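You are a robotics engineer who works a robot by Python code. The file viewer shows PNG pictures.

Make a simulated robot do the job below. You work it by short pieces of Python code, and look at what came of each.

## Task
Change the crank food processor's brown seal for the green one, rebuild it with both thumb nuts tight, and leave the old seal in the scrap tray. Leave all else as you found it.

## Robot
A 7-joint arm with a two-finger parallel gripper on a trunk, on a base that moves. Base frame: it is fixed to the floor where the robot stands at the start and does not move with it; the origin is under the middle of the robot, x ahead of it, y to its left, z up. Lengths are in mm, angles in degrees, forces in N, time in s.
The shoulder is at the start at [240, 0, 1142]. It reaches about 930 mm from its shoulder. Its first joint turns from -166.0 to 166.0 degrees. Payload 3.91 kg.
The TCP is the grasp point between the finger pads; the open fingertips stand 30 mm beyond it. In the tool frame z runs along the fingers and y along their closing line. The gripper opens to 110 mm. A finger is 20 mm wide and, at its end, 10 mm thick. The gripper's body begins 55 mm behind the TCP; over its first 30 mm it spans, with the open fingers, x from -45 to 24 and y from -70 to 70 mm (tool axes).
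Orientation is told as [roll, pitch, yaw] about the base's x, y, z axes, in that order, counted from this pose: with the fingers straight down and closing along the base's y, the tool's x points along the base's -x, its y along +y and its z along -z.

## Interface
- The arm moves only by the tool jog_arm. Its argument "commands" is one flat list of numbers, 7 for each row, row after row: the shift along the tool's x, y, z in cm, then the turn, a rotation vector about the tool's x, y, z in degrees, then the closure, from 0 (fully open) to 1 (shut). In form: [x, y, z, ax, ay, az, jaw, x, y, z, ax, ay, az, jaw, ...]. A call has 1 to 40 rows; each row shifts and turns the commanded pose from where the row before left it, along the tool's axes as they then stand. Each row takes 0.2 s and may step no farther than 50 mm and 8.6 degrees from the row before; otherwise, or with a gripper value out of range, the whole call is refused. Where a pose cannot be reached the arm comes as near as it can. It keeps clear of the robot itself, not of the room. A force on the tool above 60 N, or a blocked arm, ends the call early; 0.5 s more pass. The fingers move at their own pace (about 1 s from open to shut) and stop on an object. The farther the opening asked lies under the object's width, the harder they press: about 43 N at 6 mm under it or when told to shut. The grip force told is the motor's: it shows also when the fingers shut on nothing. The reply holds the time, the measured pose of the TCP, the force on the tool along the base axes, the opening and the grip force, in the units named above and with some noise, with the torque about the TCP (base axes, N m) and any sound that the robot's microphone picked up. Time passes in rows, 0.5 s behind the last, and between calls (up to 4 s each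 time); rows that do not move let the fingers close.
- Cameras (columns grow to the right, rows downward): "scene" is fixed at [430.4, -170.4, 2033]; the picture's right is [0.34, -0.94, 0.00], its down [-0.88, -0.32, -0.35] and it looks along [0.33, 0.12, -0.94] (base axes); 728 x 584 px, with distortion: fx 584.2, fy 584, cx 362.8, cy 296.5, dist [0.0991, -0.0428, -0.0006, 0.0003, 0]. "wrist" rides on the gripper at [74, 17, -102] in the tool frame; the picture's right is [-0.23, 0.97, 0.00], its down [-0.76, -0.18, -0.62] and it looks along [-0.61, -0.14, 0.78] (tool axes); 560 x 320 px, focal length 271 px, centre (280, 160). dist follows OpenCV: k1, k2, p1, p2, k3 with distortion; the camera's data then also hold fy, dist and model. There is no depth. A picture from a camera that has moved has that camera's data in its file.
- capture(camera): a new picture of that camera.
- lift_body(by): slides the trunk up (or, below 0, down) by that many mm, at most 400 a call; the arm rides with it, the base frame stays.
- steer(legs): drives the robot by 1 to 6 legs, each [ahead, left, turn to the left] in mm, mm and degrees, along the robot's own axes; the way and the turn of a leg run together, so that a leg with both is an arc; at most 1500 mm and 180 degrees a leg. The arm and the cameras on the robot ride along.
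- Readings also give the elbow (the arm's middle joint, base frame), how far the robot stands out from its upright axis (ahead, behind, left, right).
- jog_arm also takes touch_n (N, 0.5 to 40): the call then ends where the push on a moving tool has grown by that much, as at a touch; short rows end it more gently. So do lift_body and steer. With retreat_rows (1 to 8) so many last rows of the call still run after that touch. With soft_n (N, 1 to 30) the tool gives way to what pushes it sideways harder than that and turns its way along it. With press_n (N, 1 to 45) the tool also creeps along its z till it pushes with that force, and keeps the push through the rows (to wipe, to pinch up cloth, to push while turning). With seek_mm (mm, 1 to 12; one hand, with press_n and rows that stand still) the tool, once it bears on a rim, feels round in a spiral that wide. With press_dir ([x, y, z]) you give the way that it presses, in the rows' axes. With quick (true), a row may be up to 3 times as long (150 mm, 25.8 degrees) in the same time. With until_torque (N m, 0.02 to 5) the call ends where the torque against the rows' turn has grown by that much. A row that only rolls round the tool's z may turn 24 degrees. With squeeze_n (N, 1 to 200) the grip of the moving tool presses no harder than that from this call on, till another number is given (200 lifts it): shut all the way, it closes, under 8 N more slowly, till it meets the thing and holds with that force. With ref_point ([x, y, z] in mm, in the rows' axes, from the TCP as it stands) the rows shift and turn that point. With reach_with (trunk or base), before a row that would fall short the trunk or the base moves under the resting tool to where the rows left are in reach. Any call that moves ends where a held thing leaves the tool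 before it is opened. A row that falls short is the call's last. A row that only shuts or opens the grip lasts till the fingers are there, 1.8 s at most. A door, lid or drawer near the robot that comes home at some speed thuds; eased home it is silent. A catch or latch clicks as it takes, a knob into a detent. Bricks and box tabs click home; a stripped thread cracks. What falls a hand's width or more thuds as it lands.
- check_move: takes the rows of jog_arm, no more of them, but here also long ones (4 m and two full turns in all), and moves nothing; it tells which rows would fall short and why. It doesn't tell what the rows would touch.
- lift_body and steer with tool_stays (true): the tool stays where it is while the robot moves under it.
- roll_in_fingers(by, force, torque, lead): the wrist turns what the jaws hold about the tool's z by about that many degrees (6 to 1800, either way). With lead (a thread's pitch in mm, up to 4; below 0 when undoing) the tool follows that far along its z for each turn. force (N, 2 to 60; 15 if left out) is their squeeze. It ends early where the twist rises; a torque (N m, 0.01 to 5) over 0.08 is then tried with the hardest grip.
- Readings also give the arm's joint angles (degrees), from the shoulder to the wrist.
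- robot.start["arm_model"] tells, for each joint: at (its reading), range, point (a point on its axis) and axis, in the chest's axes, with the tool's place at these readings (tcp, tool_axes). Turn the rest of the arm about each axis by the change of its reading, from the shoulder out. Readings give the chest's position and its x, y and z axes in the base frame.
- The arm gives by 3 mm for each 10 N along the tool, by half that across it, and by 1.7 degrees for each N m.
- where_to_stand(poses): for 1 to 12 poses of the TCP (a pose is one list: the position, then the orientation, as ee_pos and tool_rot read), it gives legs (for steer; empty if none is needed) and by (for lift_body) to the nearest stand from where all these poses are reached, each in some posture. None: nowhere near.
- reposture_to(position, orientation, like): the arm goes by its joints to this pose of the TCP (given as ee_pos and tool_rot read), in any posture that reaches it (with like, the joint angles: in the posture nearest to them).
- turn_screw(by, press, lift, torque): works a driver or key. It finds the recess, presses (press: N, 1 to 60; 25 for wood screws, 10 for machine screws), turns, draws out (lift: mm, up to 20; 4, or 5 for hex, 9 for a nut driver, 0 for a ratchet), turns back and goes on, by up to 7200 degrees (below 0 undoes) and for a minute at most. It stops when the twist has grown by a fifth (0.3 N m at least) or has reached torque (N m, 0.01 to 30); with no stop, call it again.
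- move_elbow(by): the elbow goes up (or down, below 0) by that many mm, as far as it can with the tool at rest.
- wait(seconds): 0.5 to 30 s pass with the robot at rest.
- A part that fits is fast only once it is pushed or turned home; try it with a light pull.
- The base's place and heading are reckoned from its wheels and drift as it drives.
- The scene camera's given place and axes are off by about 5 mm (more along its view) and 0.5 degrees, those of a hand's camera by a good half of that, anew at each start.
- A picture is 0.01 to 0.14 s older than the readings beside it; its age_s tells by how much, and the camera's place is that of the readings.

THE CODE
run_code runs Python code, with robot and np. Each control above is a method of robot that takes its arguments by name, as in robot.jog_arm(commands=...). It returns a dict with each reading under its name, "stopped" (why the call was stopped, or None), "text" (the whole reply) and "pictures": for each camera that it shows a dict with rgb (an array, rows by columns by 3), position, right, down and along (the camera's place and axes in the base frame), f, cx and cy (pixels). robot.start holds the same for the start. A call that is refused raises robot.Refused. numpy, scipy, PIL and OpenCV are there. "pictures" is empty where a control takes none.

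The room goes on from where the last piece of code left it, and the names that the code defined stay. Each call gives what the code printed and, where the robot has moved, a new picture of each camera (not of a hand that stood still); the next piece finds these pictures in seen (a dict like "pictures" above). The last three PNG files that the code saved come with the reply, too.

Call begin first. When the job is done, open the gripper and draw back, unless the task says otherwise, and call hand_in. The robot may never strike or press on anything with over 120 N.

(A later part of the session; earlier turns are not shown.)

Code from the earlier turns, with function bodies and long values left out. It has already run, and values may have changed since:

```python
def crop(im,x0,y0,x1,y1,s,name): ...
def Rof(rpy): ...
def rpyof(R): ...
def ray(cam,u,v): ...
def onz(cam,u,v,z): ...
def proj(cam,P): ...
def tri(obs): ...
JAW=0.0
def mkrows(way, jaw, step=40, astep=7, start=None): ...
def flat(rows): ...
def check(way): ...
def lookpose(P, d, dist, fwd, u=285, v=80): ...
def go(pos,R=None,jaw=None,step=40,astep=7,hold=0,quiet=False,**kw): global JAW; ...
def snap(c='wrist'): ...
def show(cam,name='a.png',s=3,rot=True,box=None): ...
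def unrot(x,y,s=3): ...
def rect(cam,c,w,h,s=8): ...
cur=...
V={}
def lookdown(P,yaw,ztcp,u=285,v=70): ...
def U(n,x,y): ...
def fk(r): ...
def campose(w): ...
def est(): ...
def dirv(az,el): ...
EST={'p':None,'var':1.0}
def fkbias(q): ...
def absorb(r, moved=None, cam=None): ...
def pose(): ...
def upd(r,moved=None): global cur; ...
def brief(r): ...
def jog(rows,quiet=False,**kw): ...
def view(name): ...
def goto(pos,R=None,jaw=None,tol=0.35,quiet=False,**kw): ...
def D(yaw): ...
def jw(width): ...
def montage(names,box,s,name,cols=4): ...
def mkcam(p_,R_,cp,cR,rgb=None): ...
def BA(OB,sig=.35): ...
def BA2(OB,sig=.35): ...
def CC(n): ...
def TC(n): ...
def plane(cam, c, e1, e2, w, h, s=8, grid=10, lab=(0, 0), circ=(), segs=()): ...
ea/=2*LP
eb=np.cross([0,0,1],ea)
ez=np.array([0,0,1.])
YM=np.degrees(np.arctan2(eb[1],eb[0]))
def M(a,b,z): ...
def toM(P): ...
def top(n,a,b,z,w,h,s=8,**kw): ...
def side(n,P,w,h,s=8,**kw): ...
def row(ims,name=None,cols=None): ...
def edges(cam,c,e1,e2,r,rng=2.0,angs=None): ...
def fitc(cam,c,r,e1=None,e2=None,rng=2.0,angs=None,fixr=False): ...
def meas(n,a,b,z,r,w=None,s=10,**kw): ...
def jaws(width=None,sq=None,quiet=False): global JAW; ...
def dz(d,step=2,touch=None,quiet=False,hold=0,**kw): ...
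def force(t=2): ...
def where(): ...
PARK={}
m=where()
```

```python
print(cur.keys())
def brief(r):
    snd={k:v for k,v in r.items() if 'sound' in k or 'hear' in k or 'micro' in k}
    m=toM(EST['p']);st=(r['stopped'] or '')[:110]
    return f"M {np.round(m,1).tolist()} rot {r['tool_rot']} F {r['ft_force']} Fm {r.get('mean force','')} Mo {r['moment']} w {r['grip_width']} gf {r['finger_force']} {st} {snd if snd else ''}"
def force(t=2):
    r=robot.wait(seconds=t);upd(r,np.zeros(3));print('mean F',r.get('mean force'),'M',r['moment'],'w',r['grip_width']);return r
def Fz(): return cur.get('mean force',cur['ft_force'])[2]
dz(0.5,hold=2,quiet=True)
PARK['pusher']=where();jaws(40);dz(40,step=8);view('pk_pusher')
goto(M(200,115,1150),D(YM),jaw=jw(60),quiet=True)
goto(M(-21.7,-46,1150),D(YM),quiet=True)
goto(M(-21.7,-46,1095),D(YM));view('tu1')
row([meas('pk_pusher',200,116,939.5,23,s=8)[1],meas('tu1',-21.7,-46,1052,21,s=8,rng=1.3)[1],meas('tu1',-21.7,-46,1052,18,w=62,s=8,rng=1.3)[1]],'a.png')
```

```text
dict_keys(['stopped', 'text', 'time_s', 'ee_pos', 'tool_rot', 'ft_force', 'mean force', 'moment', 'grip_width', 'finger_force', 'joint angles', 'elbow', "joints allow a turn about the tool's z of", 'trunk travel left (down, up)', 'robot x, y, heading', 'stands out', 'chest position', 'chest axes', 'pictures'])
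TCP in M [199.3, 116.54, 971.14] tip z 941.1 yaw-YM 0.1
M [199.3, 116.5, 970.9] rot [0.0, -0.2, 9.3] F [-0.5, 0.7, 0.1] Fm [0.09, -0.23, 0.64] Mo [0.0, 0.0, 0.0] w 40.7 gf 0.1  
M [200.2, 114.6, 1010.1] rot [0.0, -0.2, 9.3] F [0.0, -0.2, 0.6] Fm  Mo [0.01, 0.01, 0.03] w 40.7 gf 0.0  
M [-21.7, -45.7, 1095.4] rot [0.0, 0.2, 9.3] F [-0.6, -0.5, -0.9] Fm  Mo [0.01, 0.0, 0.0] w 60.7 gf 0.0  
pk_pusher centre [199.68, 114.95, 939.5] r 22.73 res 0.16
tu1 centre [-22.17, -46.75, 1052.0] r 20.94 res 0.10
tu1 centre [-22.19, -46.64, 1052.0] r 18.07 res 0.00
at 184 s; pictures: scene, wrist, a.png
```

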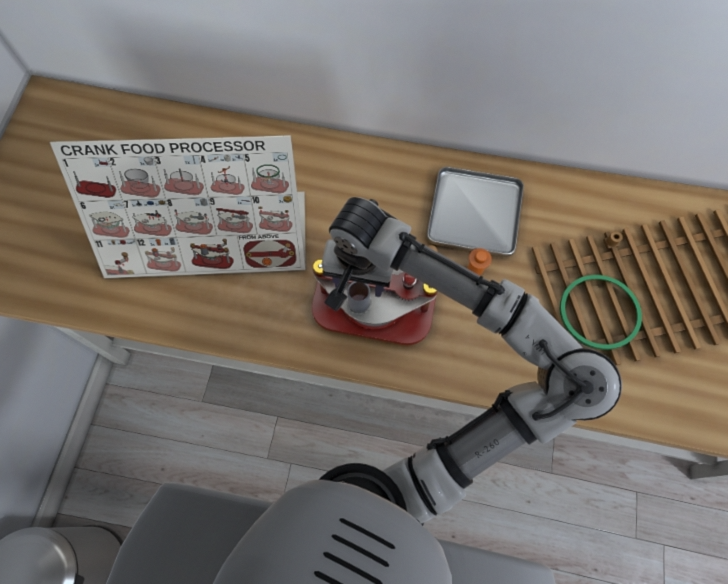

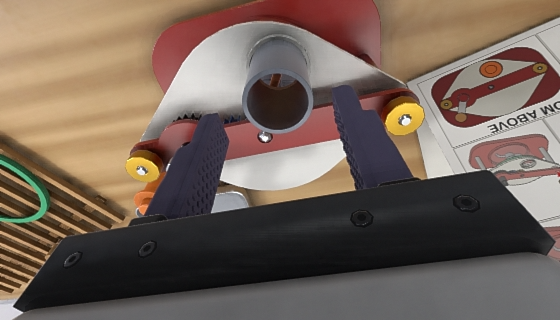

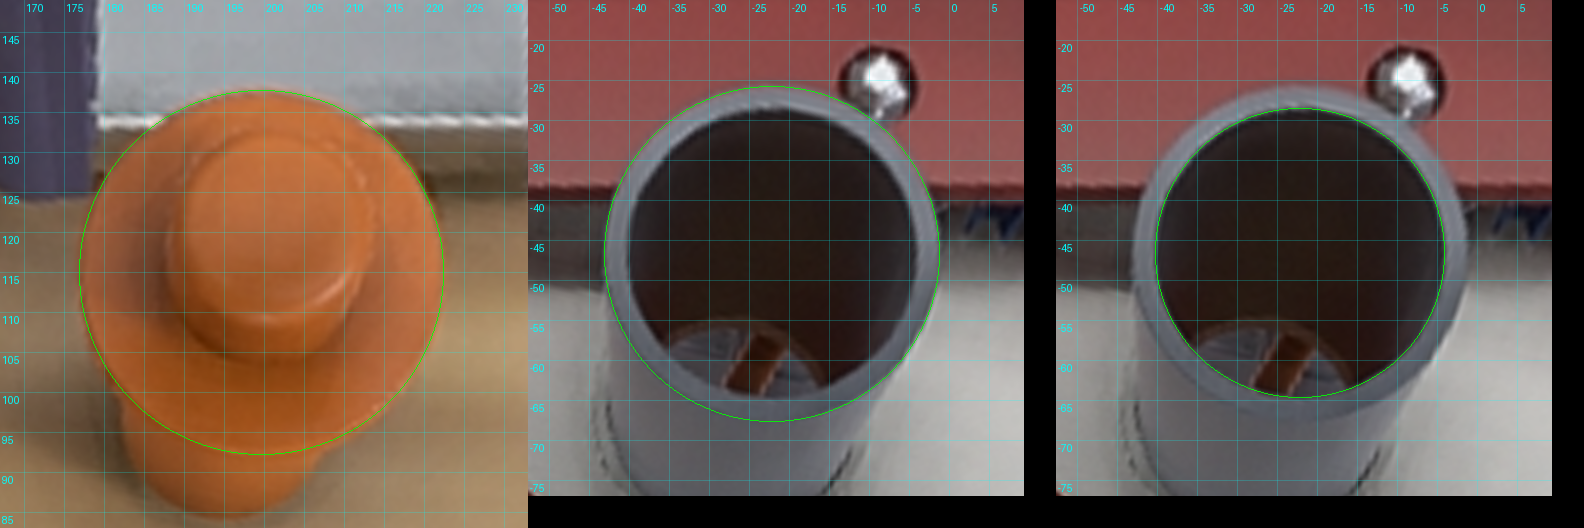

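```python
def rel(v,step=4,hold=1,quiet=True,**kw):
    v=np.array(v,float);d=v[0]*ea+v[1]*eb+v[2]*ez;n=int(np.ceil(np.linalg.norm(d)/step));t=pose()[1].T@d/n/10
    return jog([[*t,0,0,0,JAW]]*n+[[0,0,0,0,0,0,JAW]]*hold,quiet=quiet,**kw)
acc=np.zeros(3);m0=toM(EST['p'])
for v in [(0,0,15),(0,0,-15),(0,0,15),(0,0,-15),(8,0,0),(-8,0,0),(-8,0,0),(8,0,0),(0,8,0),(0,-8,0),(0,-8,0),(0,8,0),(0.5,0,0),(0.5,0,0),(-.5,0,0),(-.5,0,0),(0,.5,0),(0,.5,0),(0,-.5,0),(0,-.5,0)]:
    rel(v);acc+=v;w=view('x');c,r2,e=fitc(CC('x'),M(-22,-46.5,1052),18,rng=1.5)
    print(v,'est-cmd',np.round(toM(EST['p'])-m0-acc,2).tolist(),'fk-cmd',np.round(toM(fk(cur)+fkbias(cur['joint angles']))-m0-acc,2).tolist(),'tube',np.round(toM(c)[:2],2).tolist(),'true-cmd',np.round((toM(EST['p'])-m0-acc-(toM(c)-[-22,-46.5,1052]))[:2],2).tolist(),cur['tool_rot'])
```

```text
(0, 0, 15) est-cmd [1.45, 1.03, 0.95] fk-cmd [1.69, 0.89, 1.49] tube [-21.69, -45.45] true-cmd [1.15, -0.02] [0.0, 0.2, 9.3]
(0, 0, -15) est-cmd [1.09, 0.8, 0.86] fk-cmd [0.95, 0.72, 1.17] tube [-21.6, -45.32] true-cmd [0.69, -0.38] [0.0, 0.2, 9.3]
(0, 0, 15) est-cmd [1.11, 0.35, 0.94] fk-cmd [1.13, -0.45, 1.28] tube [-21.7, -45.27] true-cmd [0.82, -0.88] [0.0, 0.2, 9.3]
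(0, 0, -15) est-cmd [1.05, 0.21, 0.98] fk-cmd [0.96, 0.32, 1.43] tube [-21.22, -46.01] true-cmd [0.27, -0.28] [0.0, 0.2, 9.3]
(8, 0, 0) est-cmd [0.95, 0.51, 1.04] fk-cmd [1.09, 0.69, 1.25] tube [-21.48, -46.12] true-cmd [0.43, 0.13] [0.0, 0.2, 9.3]
(-8, 0, 0) est-cmd [0.81, 0.45, 1.16] fk-cmd [0.74, 0.34, 1.38] tube [-21.4, -45.58] true-cmd [0.21, -0.47] [0.0, 0.2, 9.3]
(-8, 0, 0) est-cmd [1.2, 0.42, 1.21] fk-cmd [1.51, -0.12, 1.32] tube [-21.79, -45.42] true-cmd [0.99, -0.67] [0.0, 0.2, 9.2]
(8, 0, 0) est-cmd [1.01, 0.7, 1.36] fk-cmd [0.94, 0.97, 1.67] tube [-21.43, -45.91] true-cmd [0.44, 0.11] [0.0, 0.2, 9.3]
(0, 8, 0) est-cmd [1.1, 0.49, 1.0] fk-cmd [1.13, 0.3, 0.41] tube [-21.55, -45.24] true-cmd [0.65, -0.77] [0.0, 0.3, 9.3]
(0, -8, 0) est-cmd [0.92, 0.22, 0.82] fk-cmd [0.47, -0.26, 0.94] tube [-21.27, -45.48] true-cmd [0.19, -0.81] [0.0, 0.2, 9.3]
(0, -8, 0) est-cmd [0.8, 0.3, 1.13] fk-cmd [0.71, 0.8, 1.41] tube [-21.5, -46.34] true-cmd [0.3, 0.13] [0.0, 0.2, 9.3]
(0, 8, 0) est-cmd [0.76, 0.56, 1.06] fk-cmd [0.47, 0.63, 1.42] tube [-21.58, -45.87] true-cmd [0.34, -0.07] [0.0, 0.2, 9.3]
(0.5, 0, 0) est-cmd [0.98, 0.83, 1.1] fk-cmd [1.4, 1.22, 1.41] tube [-21.78, -45.87] true-cmd [0.76, 0.2] [0.0, 0.2, 9.3]
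(0.5, 0, 0) est-cmd [0.96, 1.01, 1.13] fk-cmd [0.9, 1.23, 1.41] tube [-21.31, -45.68] true-cmd [0.27, 0.18] [0.0, 0.2, 9.3]
(-0.5, 0, 0) est-cmd [1.1, 1.12, 1.15] fk-cmd [1.4, 1.23, 1.4] tube [-21.65, -45.54] true-cmd [0.75, 0.16] [0.0, 0.2, 9.3]
(-0.5, 0, 0) est-cmd [0.97, 1.06, 1.09] fk-cmd [0.59, 0.99, 1.38] tube [-21.34, -45.45] true-cmd [0.31, 0.01] [0.0, 0.2, 9.3]
(0, 0.5, 0) est-cmd [0.88, 0.86, 1.05] fk-cmd [0.6, 0.48, 1.37] tube [-21.4, -45.17] true-cmd [0.28, -0.47] [0.0, 0.2, 9.3]
(0, 0.5, 0) est-cmd [0.73, 0.82, 1.16] fk-cmd [0.43, 0.9, 1.28] tube [-21.35, -45.71] true-cmd [0.08, 0.03] [0.0, 0.2, 9.3]
(0, -0.5, 0) est-cmd [0.56, 0.71, 1.03] fk-cmd [0.58, 0.48, 1.35] tube [-21.72, -45.41] true-cmd [0.28, -0.38] [0.0, 0.2, 9.3]
(0, -0.5, 0) est-cmd [0.44, 0.78, 0.94] fk-cmd [0.57, 0.97, 1.33] tube [-21.87, -45.88] true-cmd [0.31, 0.15] [0.0, 0.2, 9.3]
at 199 s; pictures: scene, wrist
```

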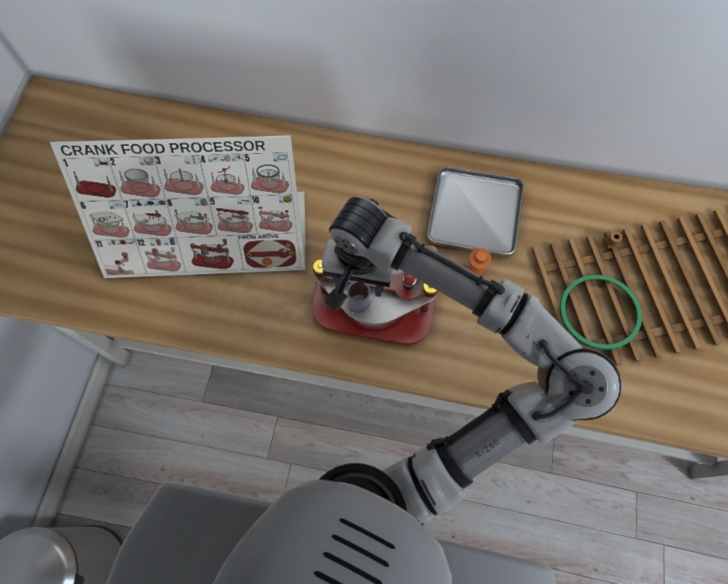

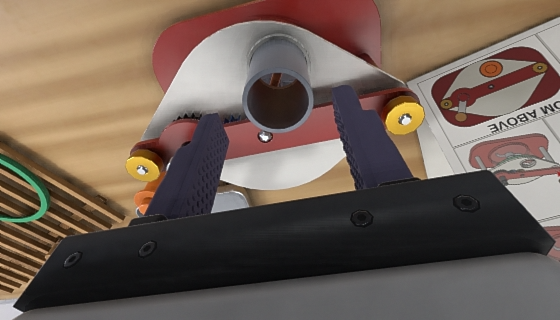

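```python
HOME={'pusher':np.array([-21.7,-45.8,1088.])}
goto(M(-21.5,-45.7,1060),D(YM),step=8)
jaws(sq=20);HOME['tube']=where();view('tu_g')
dz(15,step=2,touch=8,hold=3)
show(view('tu_l'),'a.png',2)
```

```text
M [-21.6, -45.7, 1060.1] rot [0.2, -0.3, 9.2] F [0.0, 0.1, -0.1] Fm  Mo [0.01, -0.01, 0.0] w 60.7 gf 0.2  
M [-21.8, -45.8, 1060.3] rot [-0.2, -0.3, 9.2] F [0.7, 0.2, 0.1] Fm [0.15, 0.0, 0.06] Mo [0.03, 0.04, -0.01] w 41.2 gf 21.1  
TCP in M [-21.75, -45.77, 1060.3] tip z 1030.3 yaw-YM -0.0
M [-22.2, -45.7, 1061.2] rot [-0.2, -0.3, 9.2] F [0.8, 0.2, 0.6] Fm  Mo [-0.01, 0.01, 0.02] w 41.2 gf 21.3 stopped in row 4: the force on the tool changed by as much as was asked; the commanded pose now lies on the ro {'heard': 'pop'}
at 206 s; pictures: scene, wrist, a.png
```

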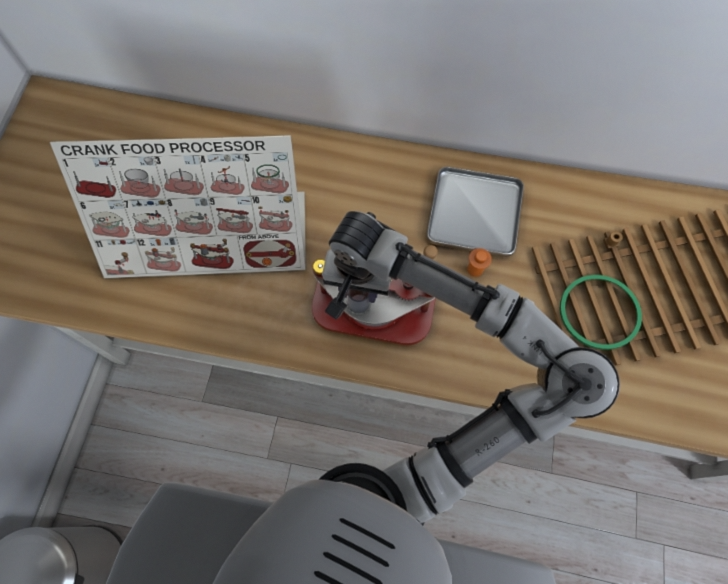

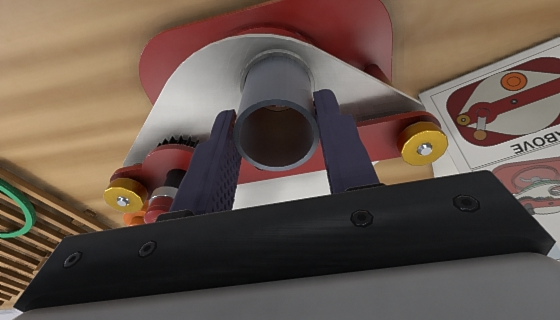

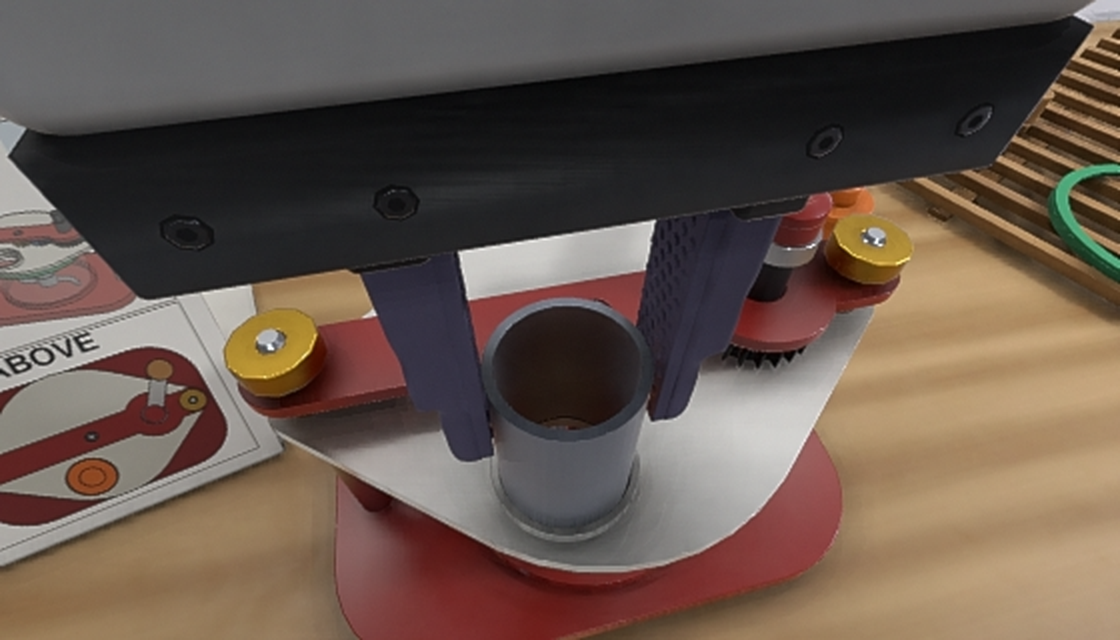

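```python
def setdown(maxd,step=1.5,touch=2.5):
    dz(-maxd,step=step,touch=touch)
    if not cur['stopped']: print('NO TOUCH');return False
    for i in range(4):
        dz(-0.5,hold=3,quiet=True)
        if Fz()>0.7: break
    print(brief(cur));return Fz()>0.7
dz(20,step=2,touch=8,hold=3)
if not cur['stopped']:
    view('tu_l')
    goto(M(-21.5,-45.7,1175),D(YM),step=20,quiet=True)
    goto(M(265,115,1175),D(YM),step=30,quiet=True)
    goto(M(265,115,965),D(YM),step=30)
    ok=setdown(30)
```

```text
M [-21.9, -45.6, 1080.3] rot [-0.2, -0.3, 9.2] F [0.8, -0.3, -0.2] Fm [0.11, -0.19, -0.47] Mo [0.02, 0.0, -0.01] w 41.2 gf 21.1  
M [265.2, 115.4, 965.1] rot [0.0, -0.1, 9.2] F [-0.4, 0.6, 0.1] Fm  Mo [0.0, 0.01, 0.0] w 41.2 gf 21.1  
M [265.1, 116.0, 947.5] rot [0.0, -0.1, 9.2] F [0.4, -0.7, -0.1] Fm  Mo [0.0, 0.01, -0.01] w 41.2 gf 21.2 stopped in row 14: the force on the tool changed by as much as was asked; the commanded pose now lies on the r 
M [265.0, 115.8, 946.8] rot [-0.1, -0.2, 9.2] F [0.0, -0.2, 2.1] Fm [-0.18, 0.19, 1.86] Mo [-0.02, -0.06, 0.03] w 41.2 gf 20.9
at 225 s; pictures: scene, wrist
```

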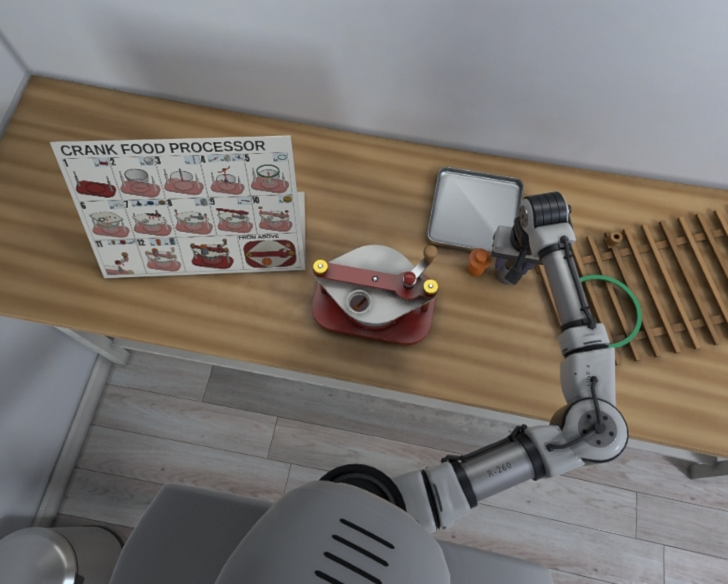

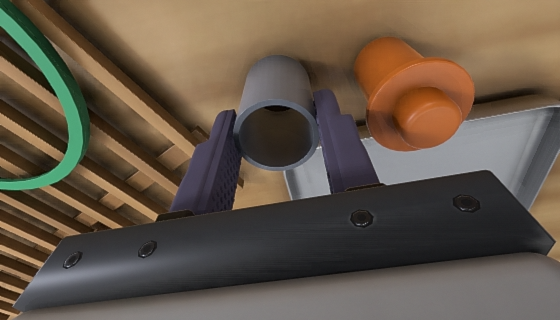

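```python
dz(4,quiet=True);rel((14,0,0));ok=setdown(8,step=1)
if ok:
    PARK['tube']=where();jaws(51);dz(45,step=8);view('pk_tube')
    goto(M(279,115,1150),D(YM),jaw=jw(40),quiet=True)
    goto(M(63,0,1150),D(YM),quiet=True)
    goto(M(63,0,1115),D(YM));view('cap1')
    goto(M(63,0,1115),D(YM-30));view('cap2')
    row([meas('pk_tube',279,116,939,18,s=8,w=60)[1],meas('cap2',-21.5,-45.7,998,24,s=8,w=70,rng=1.2)[1],top('cap1',78,20,1041,80,100,8,grid=5),top('cap2',78,20,1041,80,100,8,grid=5)],'a.png',2)
```

```text
M [278.6, 115.6, 947.4] rot [0.0, -0.1, 9.2] F [-0.6, 0.3, -0.3] Fm  Mo [-0.02, 0.01, -0.03] w 41.2 gf 20.7 stopped in row 6: the force on the tool changed by as much as was asked; the commanded pose now lies on the ro 
M [279.3, 115.7, 947.1] rot [0.1, -0.2, 9.2] F [0.2, 0.6, 2.8] Fm [-0.15, 0.74, 2.16] Mo [0.04, -0.01, 0.01] w 41.2 gf 21.2  
TCP in M [279.3, 115.68, 947.06] tip z 917.1 yaw-YM -0.0
M [279.5, 115.9, 946.9] rot [0.0, 0.3, 9.1] F [-0.6, -0.3, 0.0] Fm [-0.07, 0.24, 0.92] Mo [-0.04, -0.01, -0.01] w 50.9 gf 0.0  
M [279.7, 114.7, 991.4] rot [0.0, 0.3, 9.1] F [-0.7, -0.7, 0.0] Fm  Mo [0.0, 0.0, 0.02] w 50.9 gf 0.0  
M [62.9, -0.4, 1114.7] rot [-0.4, -0.4, 9.3] F [0.9, 0.5, -0.3] Fm  Mo [0.0, 0.01, -0.02] w 39.8 gf 0.0  
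M [62.7, 0.2, 1114.9] rot [-0.2, 0.3, -20.7] F [0.2, -0.4, -0.2] Fm  Mo [-0.02, 0.0, 0.01] w 39.8 gf 0.0  
pk_tube centre [280.52, 115.15, 939.0] r 18.09 res 0.01
numpy/_core/fromnumeric.py:3860: RuntimeWarning: Mean of empty slice.
  return _methods._mean(a, axis=axis, dtype=dtype,
numpy/_core/_methods.py:144: RuntimeWarning: invalid value encountered in scalar divide
  ret = ret.dtype.type(ret / rcount)
cap2 centre [-21.5, -45.7, 998.0] r 24.00 res 0.00
at 245 s; pictures: scene, wrist, a.png
```

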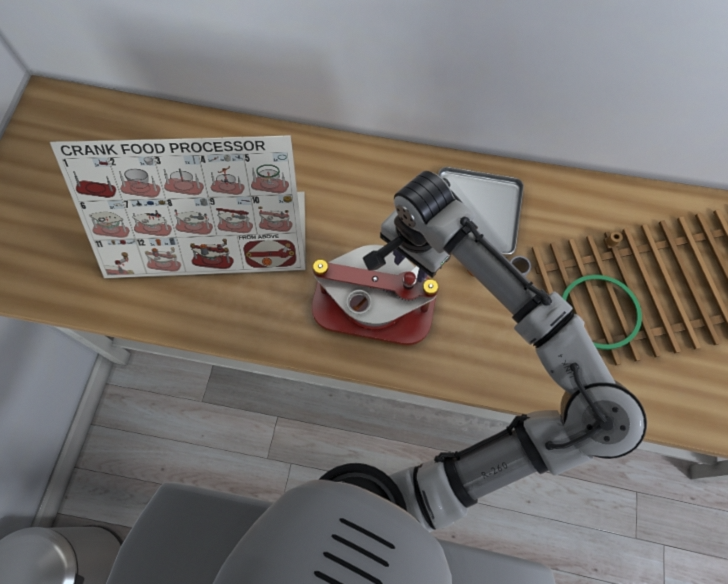

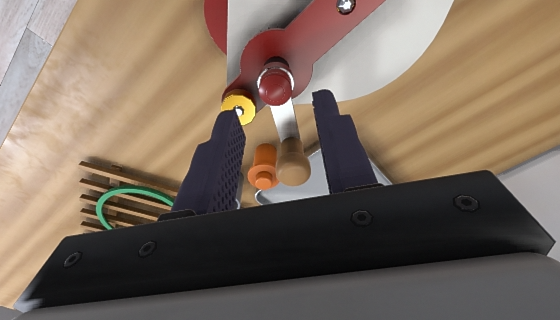

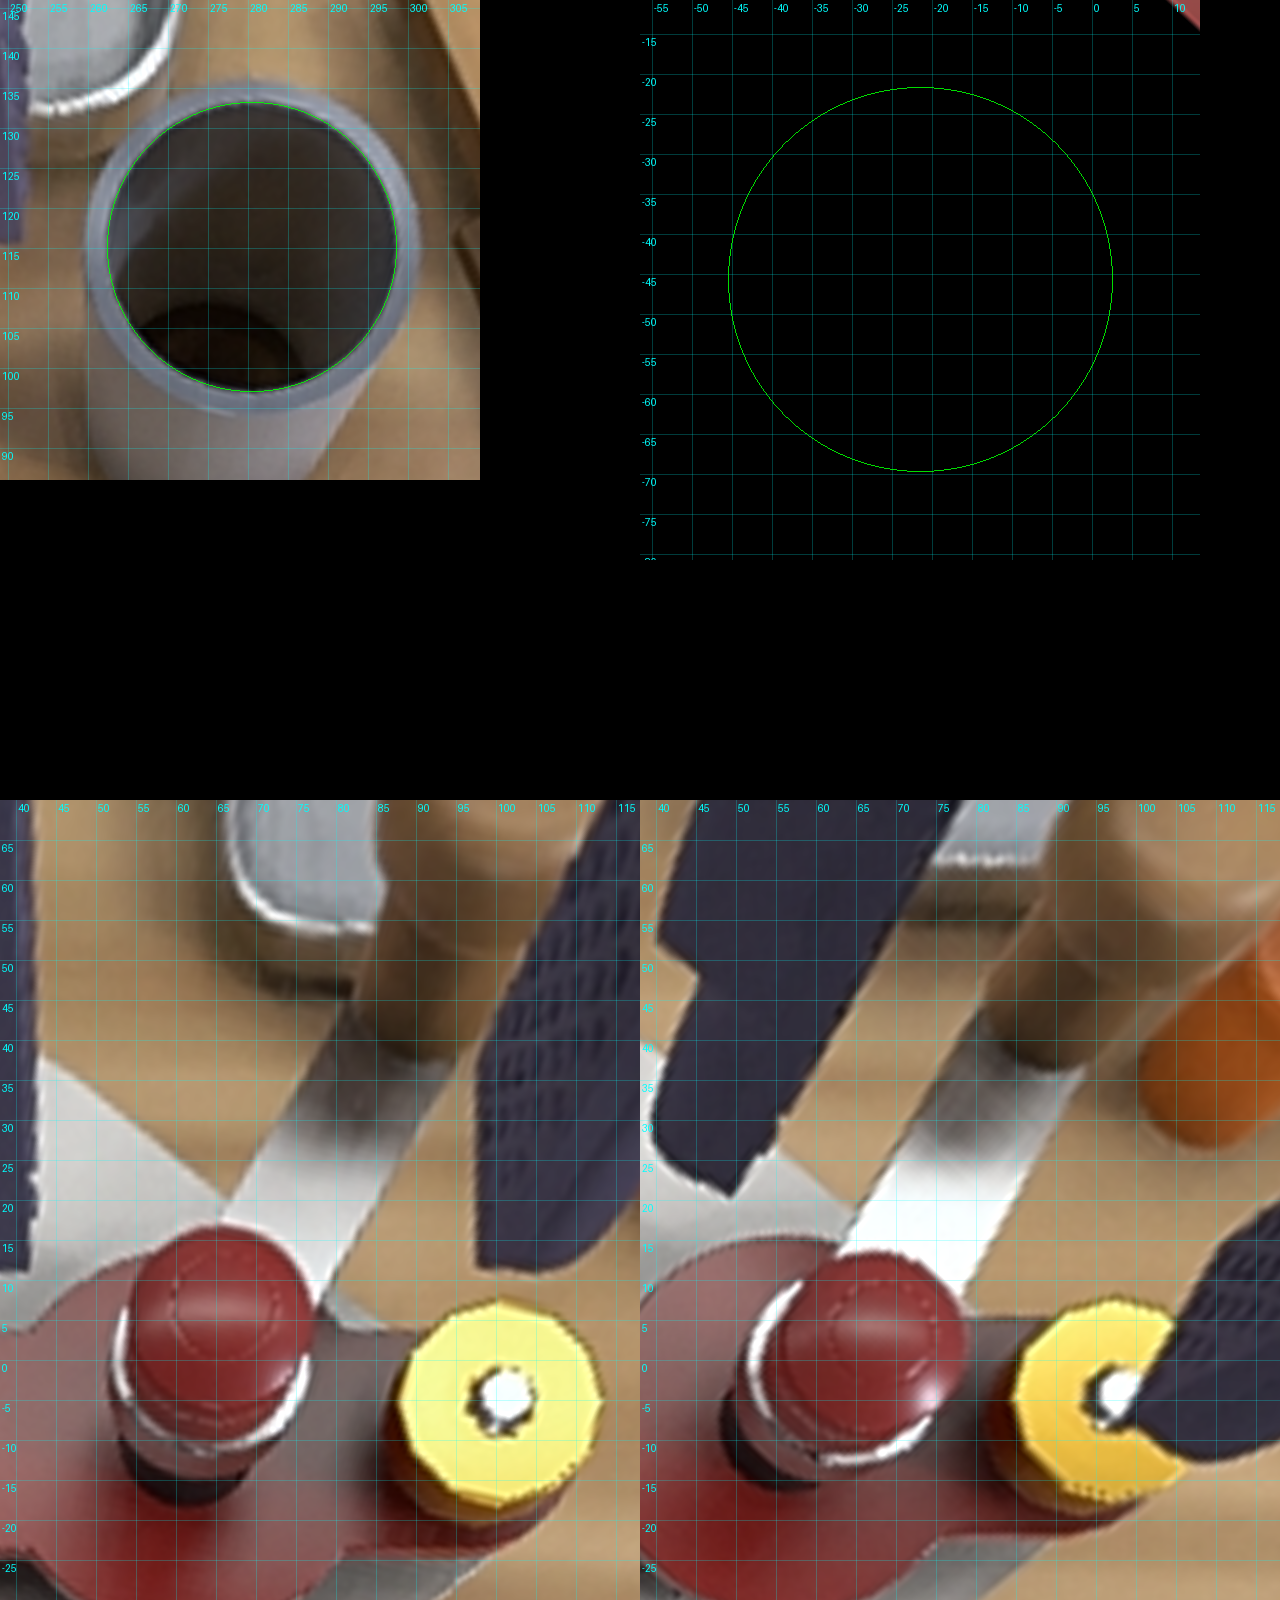

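```python
goto(M(63.2,0,1073),D(YM-30),step=8)
view('cap3')
jaws(sq=30);HOME['cap']=where();view('cap_g')
for i in range(8):
    dz(1,hold=3)
    if 'heard' in cur or Fz()<-14: break
show(view('cap_l'),'a.png',6,True,(200,30,360,170))
```

```text
M [63.3, -0.0, 1072.7] rot [-0.1, 0.1, -20.7] F [-0.2, 0.2, 0.1] Fm  Mo [0.03, -0.03, 0.01] w 39.8 gf 0.0  
M [63.3, -0.1, 1072.6] rot [-0.1, 0.1, -20.7] F [-0.2, -0.7, -0.4] Fm [0.12, -0.16, 0.07] Mo [0.04, 0.03, 0.03] w 21.4 gf 28.1  
TCP in M [63.31, -0.09, 1072.64] tip z 1042.6 yaw-YM -29.9
M [63.4, 0.1, 1073.8] rot [-0.1, 0.1, -20.7] F [0.4, -1.0, -1.1] Fm [-0.09, -0.05, -0.6] Mo [0.02, 0.01, 0.0] w 21.4 gf 28.4  
M [63.5, 0.2, 1074.6] rot [-0.2, 0.1, -20.6] F [-1.0, -1.6, -1.6] Fm [0.49, -0.62, -1.75] Mo [0.0, -0.01, 0.01] w 21.4 gf 28.2  
M [63.5, 0.2, 1075.1] rot [-0.1, 0.1, -20.7] F [0.2, -0.7, -2.4] Fm [0.31, -0.81, -1.26] Mo [-0.04, 0.04, 0.0] w 21.4 gf 27.7  
M [63.4, 0.2, 1075.9] rot [-0.3, 0.1, -20.8] F [1.3, -2.1, -1.7] Fm [0.49, -2.42, -2.29] Mo [-0.1, 0.0, 0.0] w 21.4 gf 28.2  
M [63.7, 0.1, 1075.6] rot [-0.1, 0.3, -20.7] F [-1.0, -1.7, -5.4] Fm [-0.42, -1.66, -5.13] Mo [-0.02, 0.01, 0.0] w 21.4 gf 28.7  
M [63.7, 0.3, 1079.0] rot [-0.1, 0.3, -20.7] F [0.1, 0.5, 0.3] Fm [0.19, 0.12, -0.31] Mo [-0.03, -0.06, -0.03] w 21.4 gf 28.3  {'heard': 'pop'}
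at 255 s; pictures: scene, wrist, a.png
```

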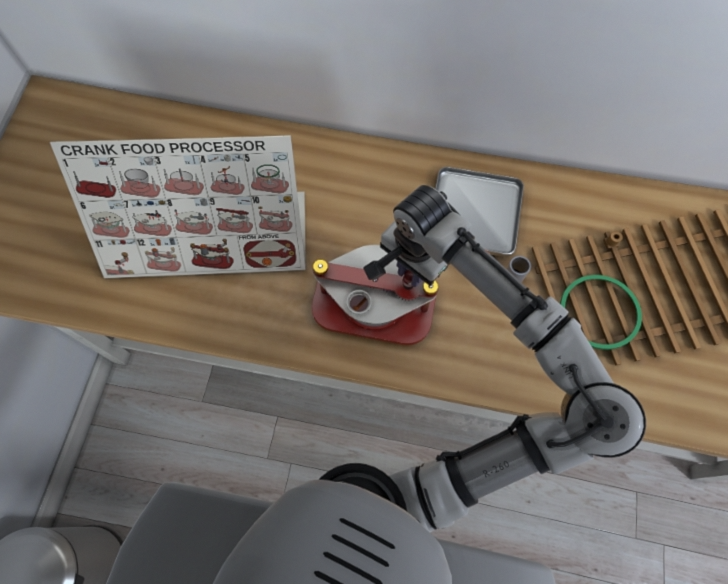

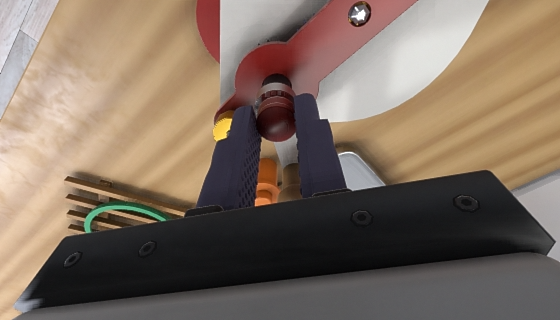

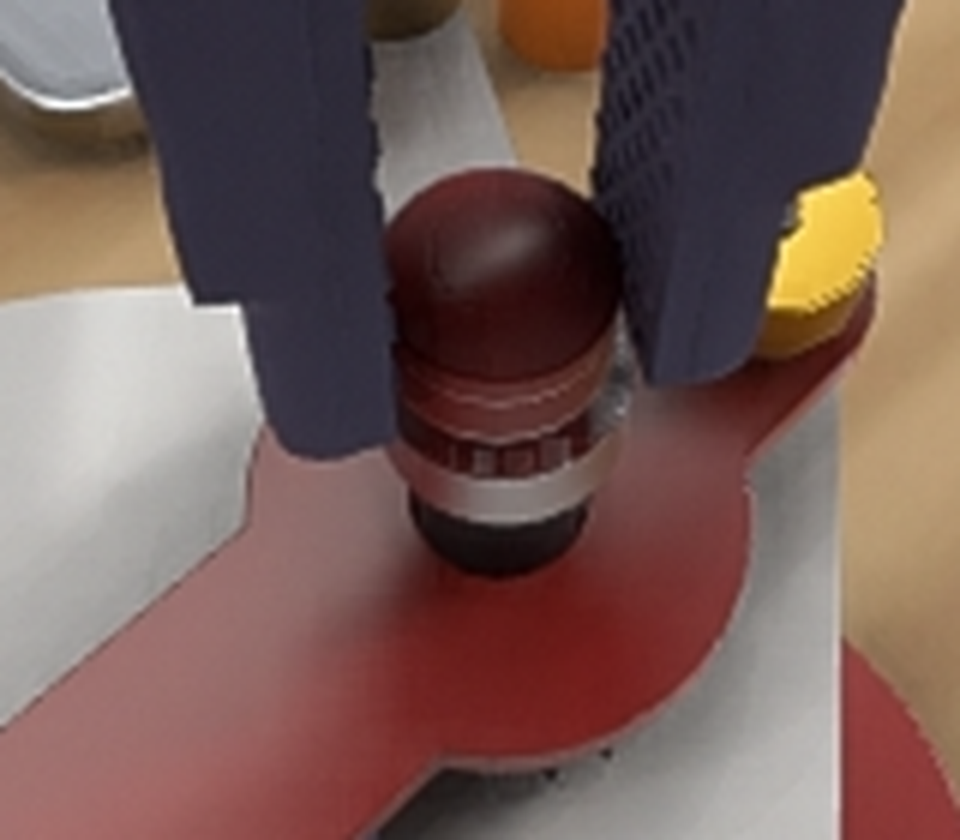

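```python
dz(16,step=2,touch=6,hold=3);view('cap_l2')
if not cur['stopped']:
    goto(M(63.2,0,1140),D(YM-30),step=20,quiet=True)
    goto(M(225,-68,1140),D(YM-30),step=30,quiet=True)
    goto(M(225,-68,925),D(YM-30),step=30)
    ok=setdown(20)
    if ok:
        PARK['cap']=where();jaws(36);dz(40,step=8);view('pk_cap')
        goto(M(225,-68,1140),D(YM-30),jaw=jw(44),quiet=True)
        goto(M(63,0,1140),D(YM-30),quiet=True)
        goto(M(63,0,1095),D(YM-30));view('cr1')
        goto(M(63,0,1112),D(YM+60));view('cr2')
        row([top('pk_cap',225,-68,893,50,50,14,grid=5),top('cr1',63,0,1044,50,50,14,grid=5),top('cr2',63,0,1044,50,50,14,grid=5)],'a.png',3)
        show(V['cr1'],'b.png',8,True,(200,30,360,170))
```

```text
M [63.3, 0.9, 1094.9] rot [-0.1, 0.3, -20.7] F [0.3, -0.8, -0.7] Fm [0.0, 0.15, -0.26] Mo [-0.03, 0.0, 0.0] w 21.4 gf 28.6  
M [225.2, -67.9, 925.0] rot [0.2, 0.2, -21.1] F [-0.9, 0.2, -0.2] Fm  Mo [-0.01, -0.01, 0.01] w 21.4 gf 27.7  
M [225.7, -67.4, 912.0] rot [0.1, 0.1, -21.1] F [-0.7, 1.3, 0.0] Fm  Mo [-0.03, -0.05, -0.02] w 21.4 gf 28.0 stopped in row 11: the force on the tool changed by as much as was asked; the commanded pose now lies on the r 
M [225.4, -67.3, 911.5] rot [0.1, 0.1, -21.1] F [0.8, -1.3, 2.5] Fm [0.0, 0.23, 2.92] Mo [0.0, 0.03, 0.01] w 21.4 gf 28.2  
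TCP in M [225.43, -67.31, 911.54] tip z 881.5 yaw-YM -30.3
M [225.4, -67.4, 911.3] rot [0.1, 0.1, -21.1] F [0.4, -0.5, 0.1] Fm [0.13, 0.05, 0.98] Mo [0.01, -0.03, 0.0] w 36.1 gf 0.0  
M [226.0, -67.9, 950.8] rot [0.1, 0.1, -21.1] F [0.0, 0.3, -0.3] Fm  Mo [0.0, -0.01, 0.0] w 36.1 gf 0.0  
M [63.1, 0.3, 1095.0] rot [0.1, 0.0, -20.7] F [-0.4, -0.4, 0.4] Fm  Mo [-0.01, -0.02, 0.0] w 44.2 gf 0.1  
M [63.2, 0.1, 1111.8] rot [0.0, -0.1, 69.1] F [-0.6, -0.4, -0.1] Fm  Mo [0.01, 0.01, 0.0] w 44.2 gf 0.0
at 286 s; pictures: scene, wrist, b.png
```

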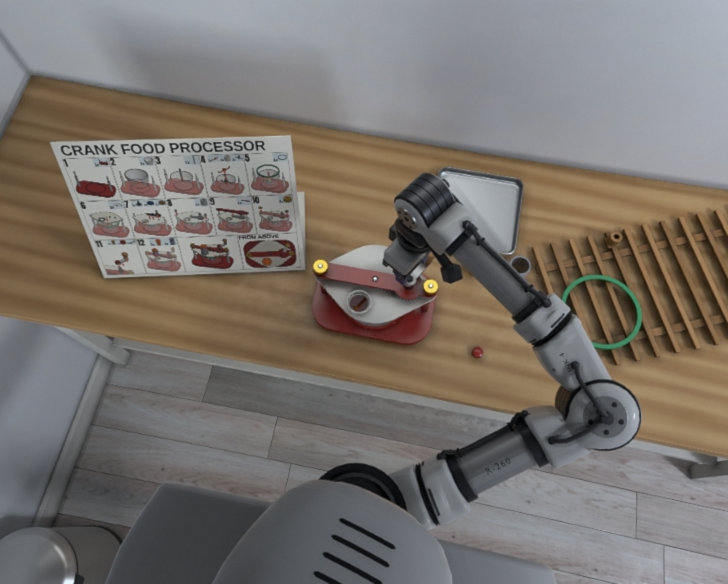

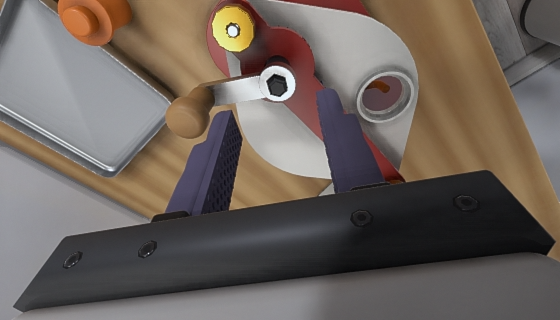

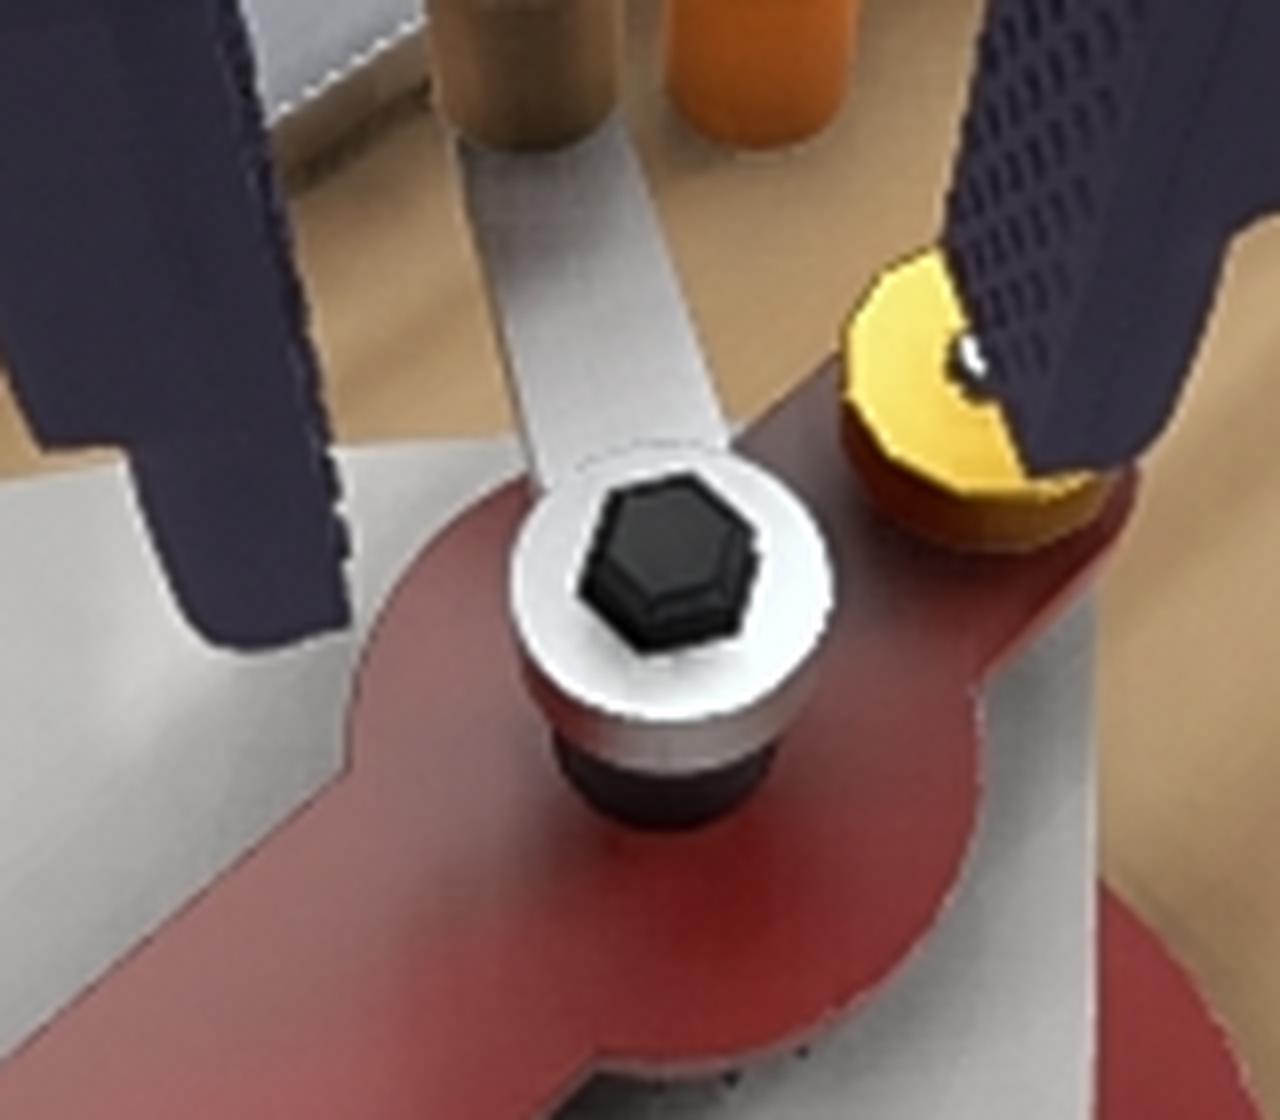

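```python
row([top('pk_cap',225,-68,893,44,44,13,grid=5),top('cr1',63,0,1041,44,44,13,grid=5),top('cr2',63,0,1041,44,44,13,grid=5),top('cr1',63,0,1047,44,44,13,grid=5),top('cr2',63,0,1047,44,44,13,grid=5)],'a.png',3)
def dirM(deg): return np.array([-np.sin(np.radians(deg)),np.cos(np.radians(deg))])   # heading relative to b, ccw positive
g=np.array([63.2,0])+24*dirM(-30)
goto(M(*g,1112),D(YM-30),jaw=jw(30));goto(M(*g,1085),D(YM-30),step=8);view('cr3')
top('cr3',76,24,1040,80,90,12,grid=5).save('b.png')
```

```text
M [75.2, 20.6, 1111.8] rot [-0.2, 0.2, -20.8] F [-0.7, 0.0, -0.5] Fm  Mo [-0.02, -0.02, 0.02] w 29.9 gf 0.1  
M [75.1, 20.8, 1085.0] rot [-0.2, 0.2, -20.7] F [-0.5, -0.5, 0.0] Fm  Mo [-0.02, -0.01, -0.02] w 29.9 gf 0.0
at 294 s; pictures: scene, wrist, a.png, b.png
```

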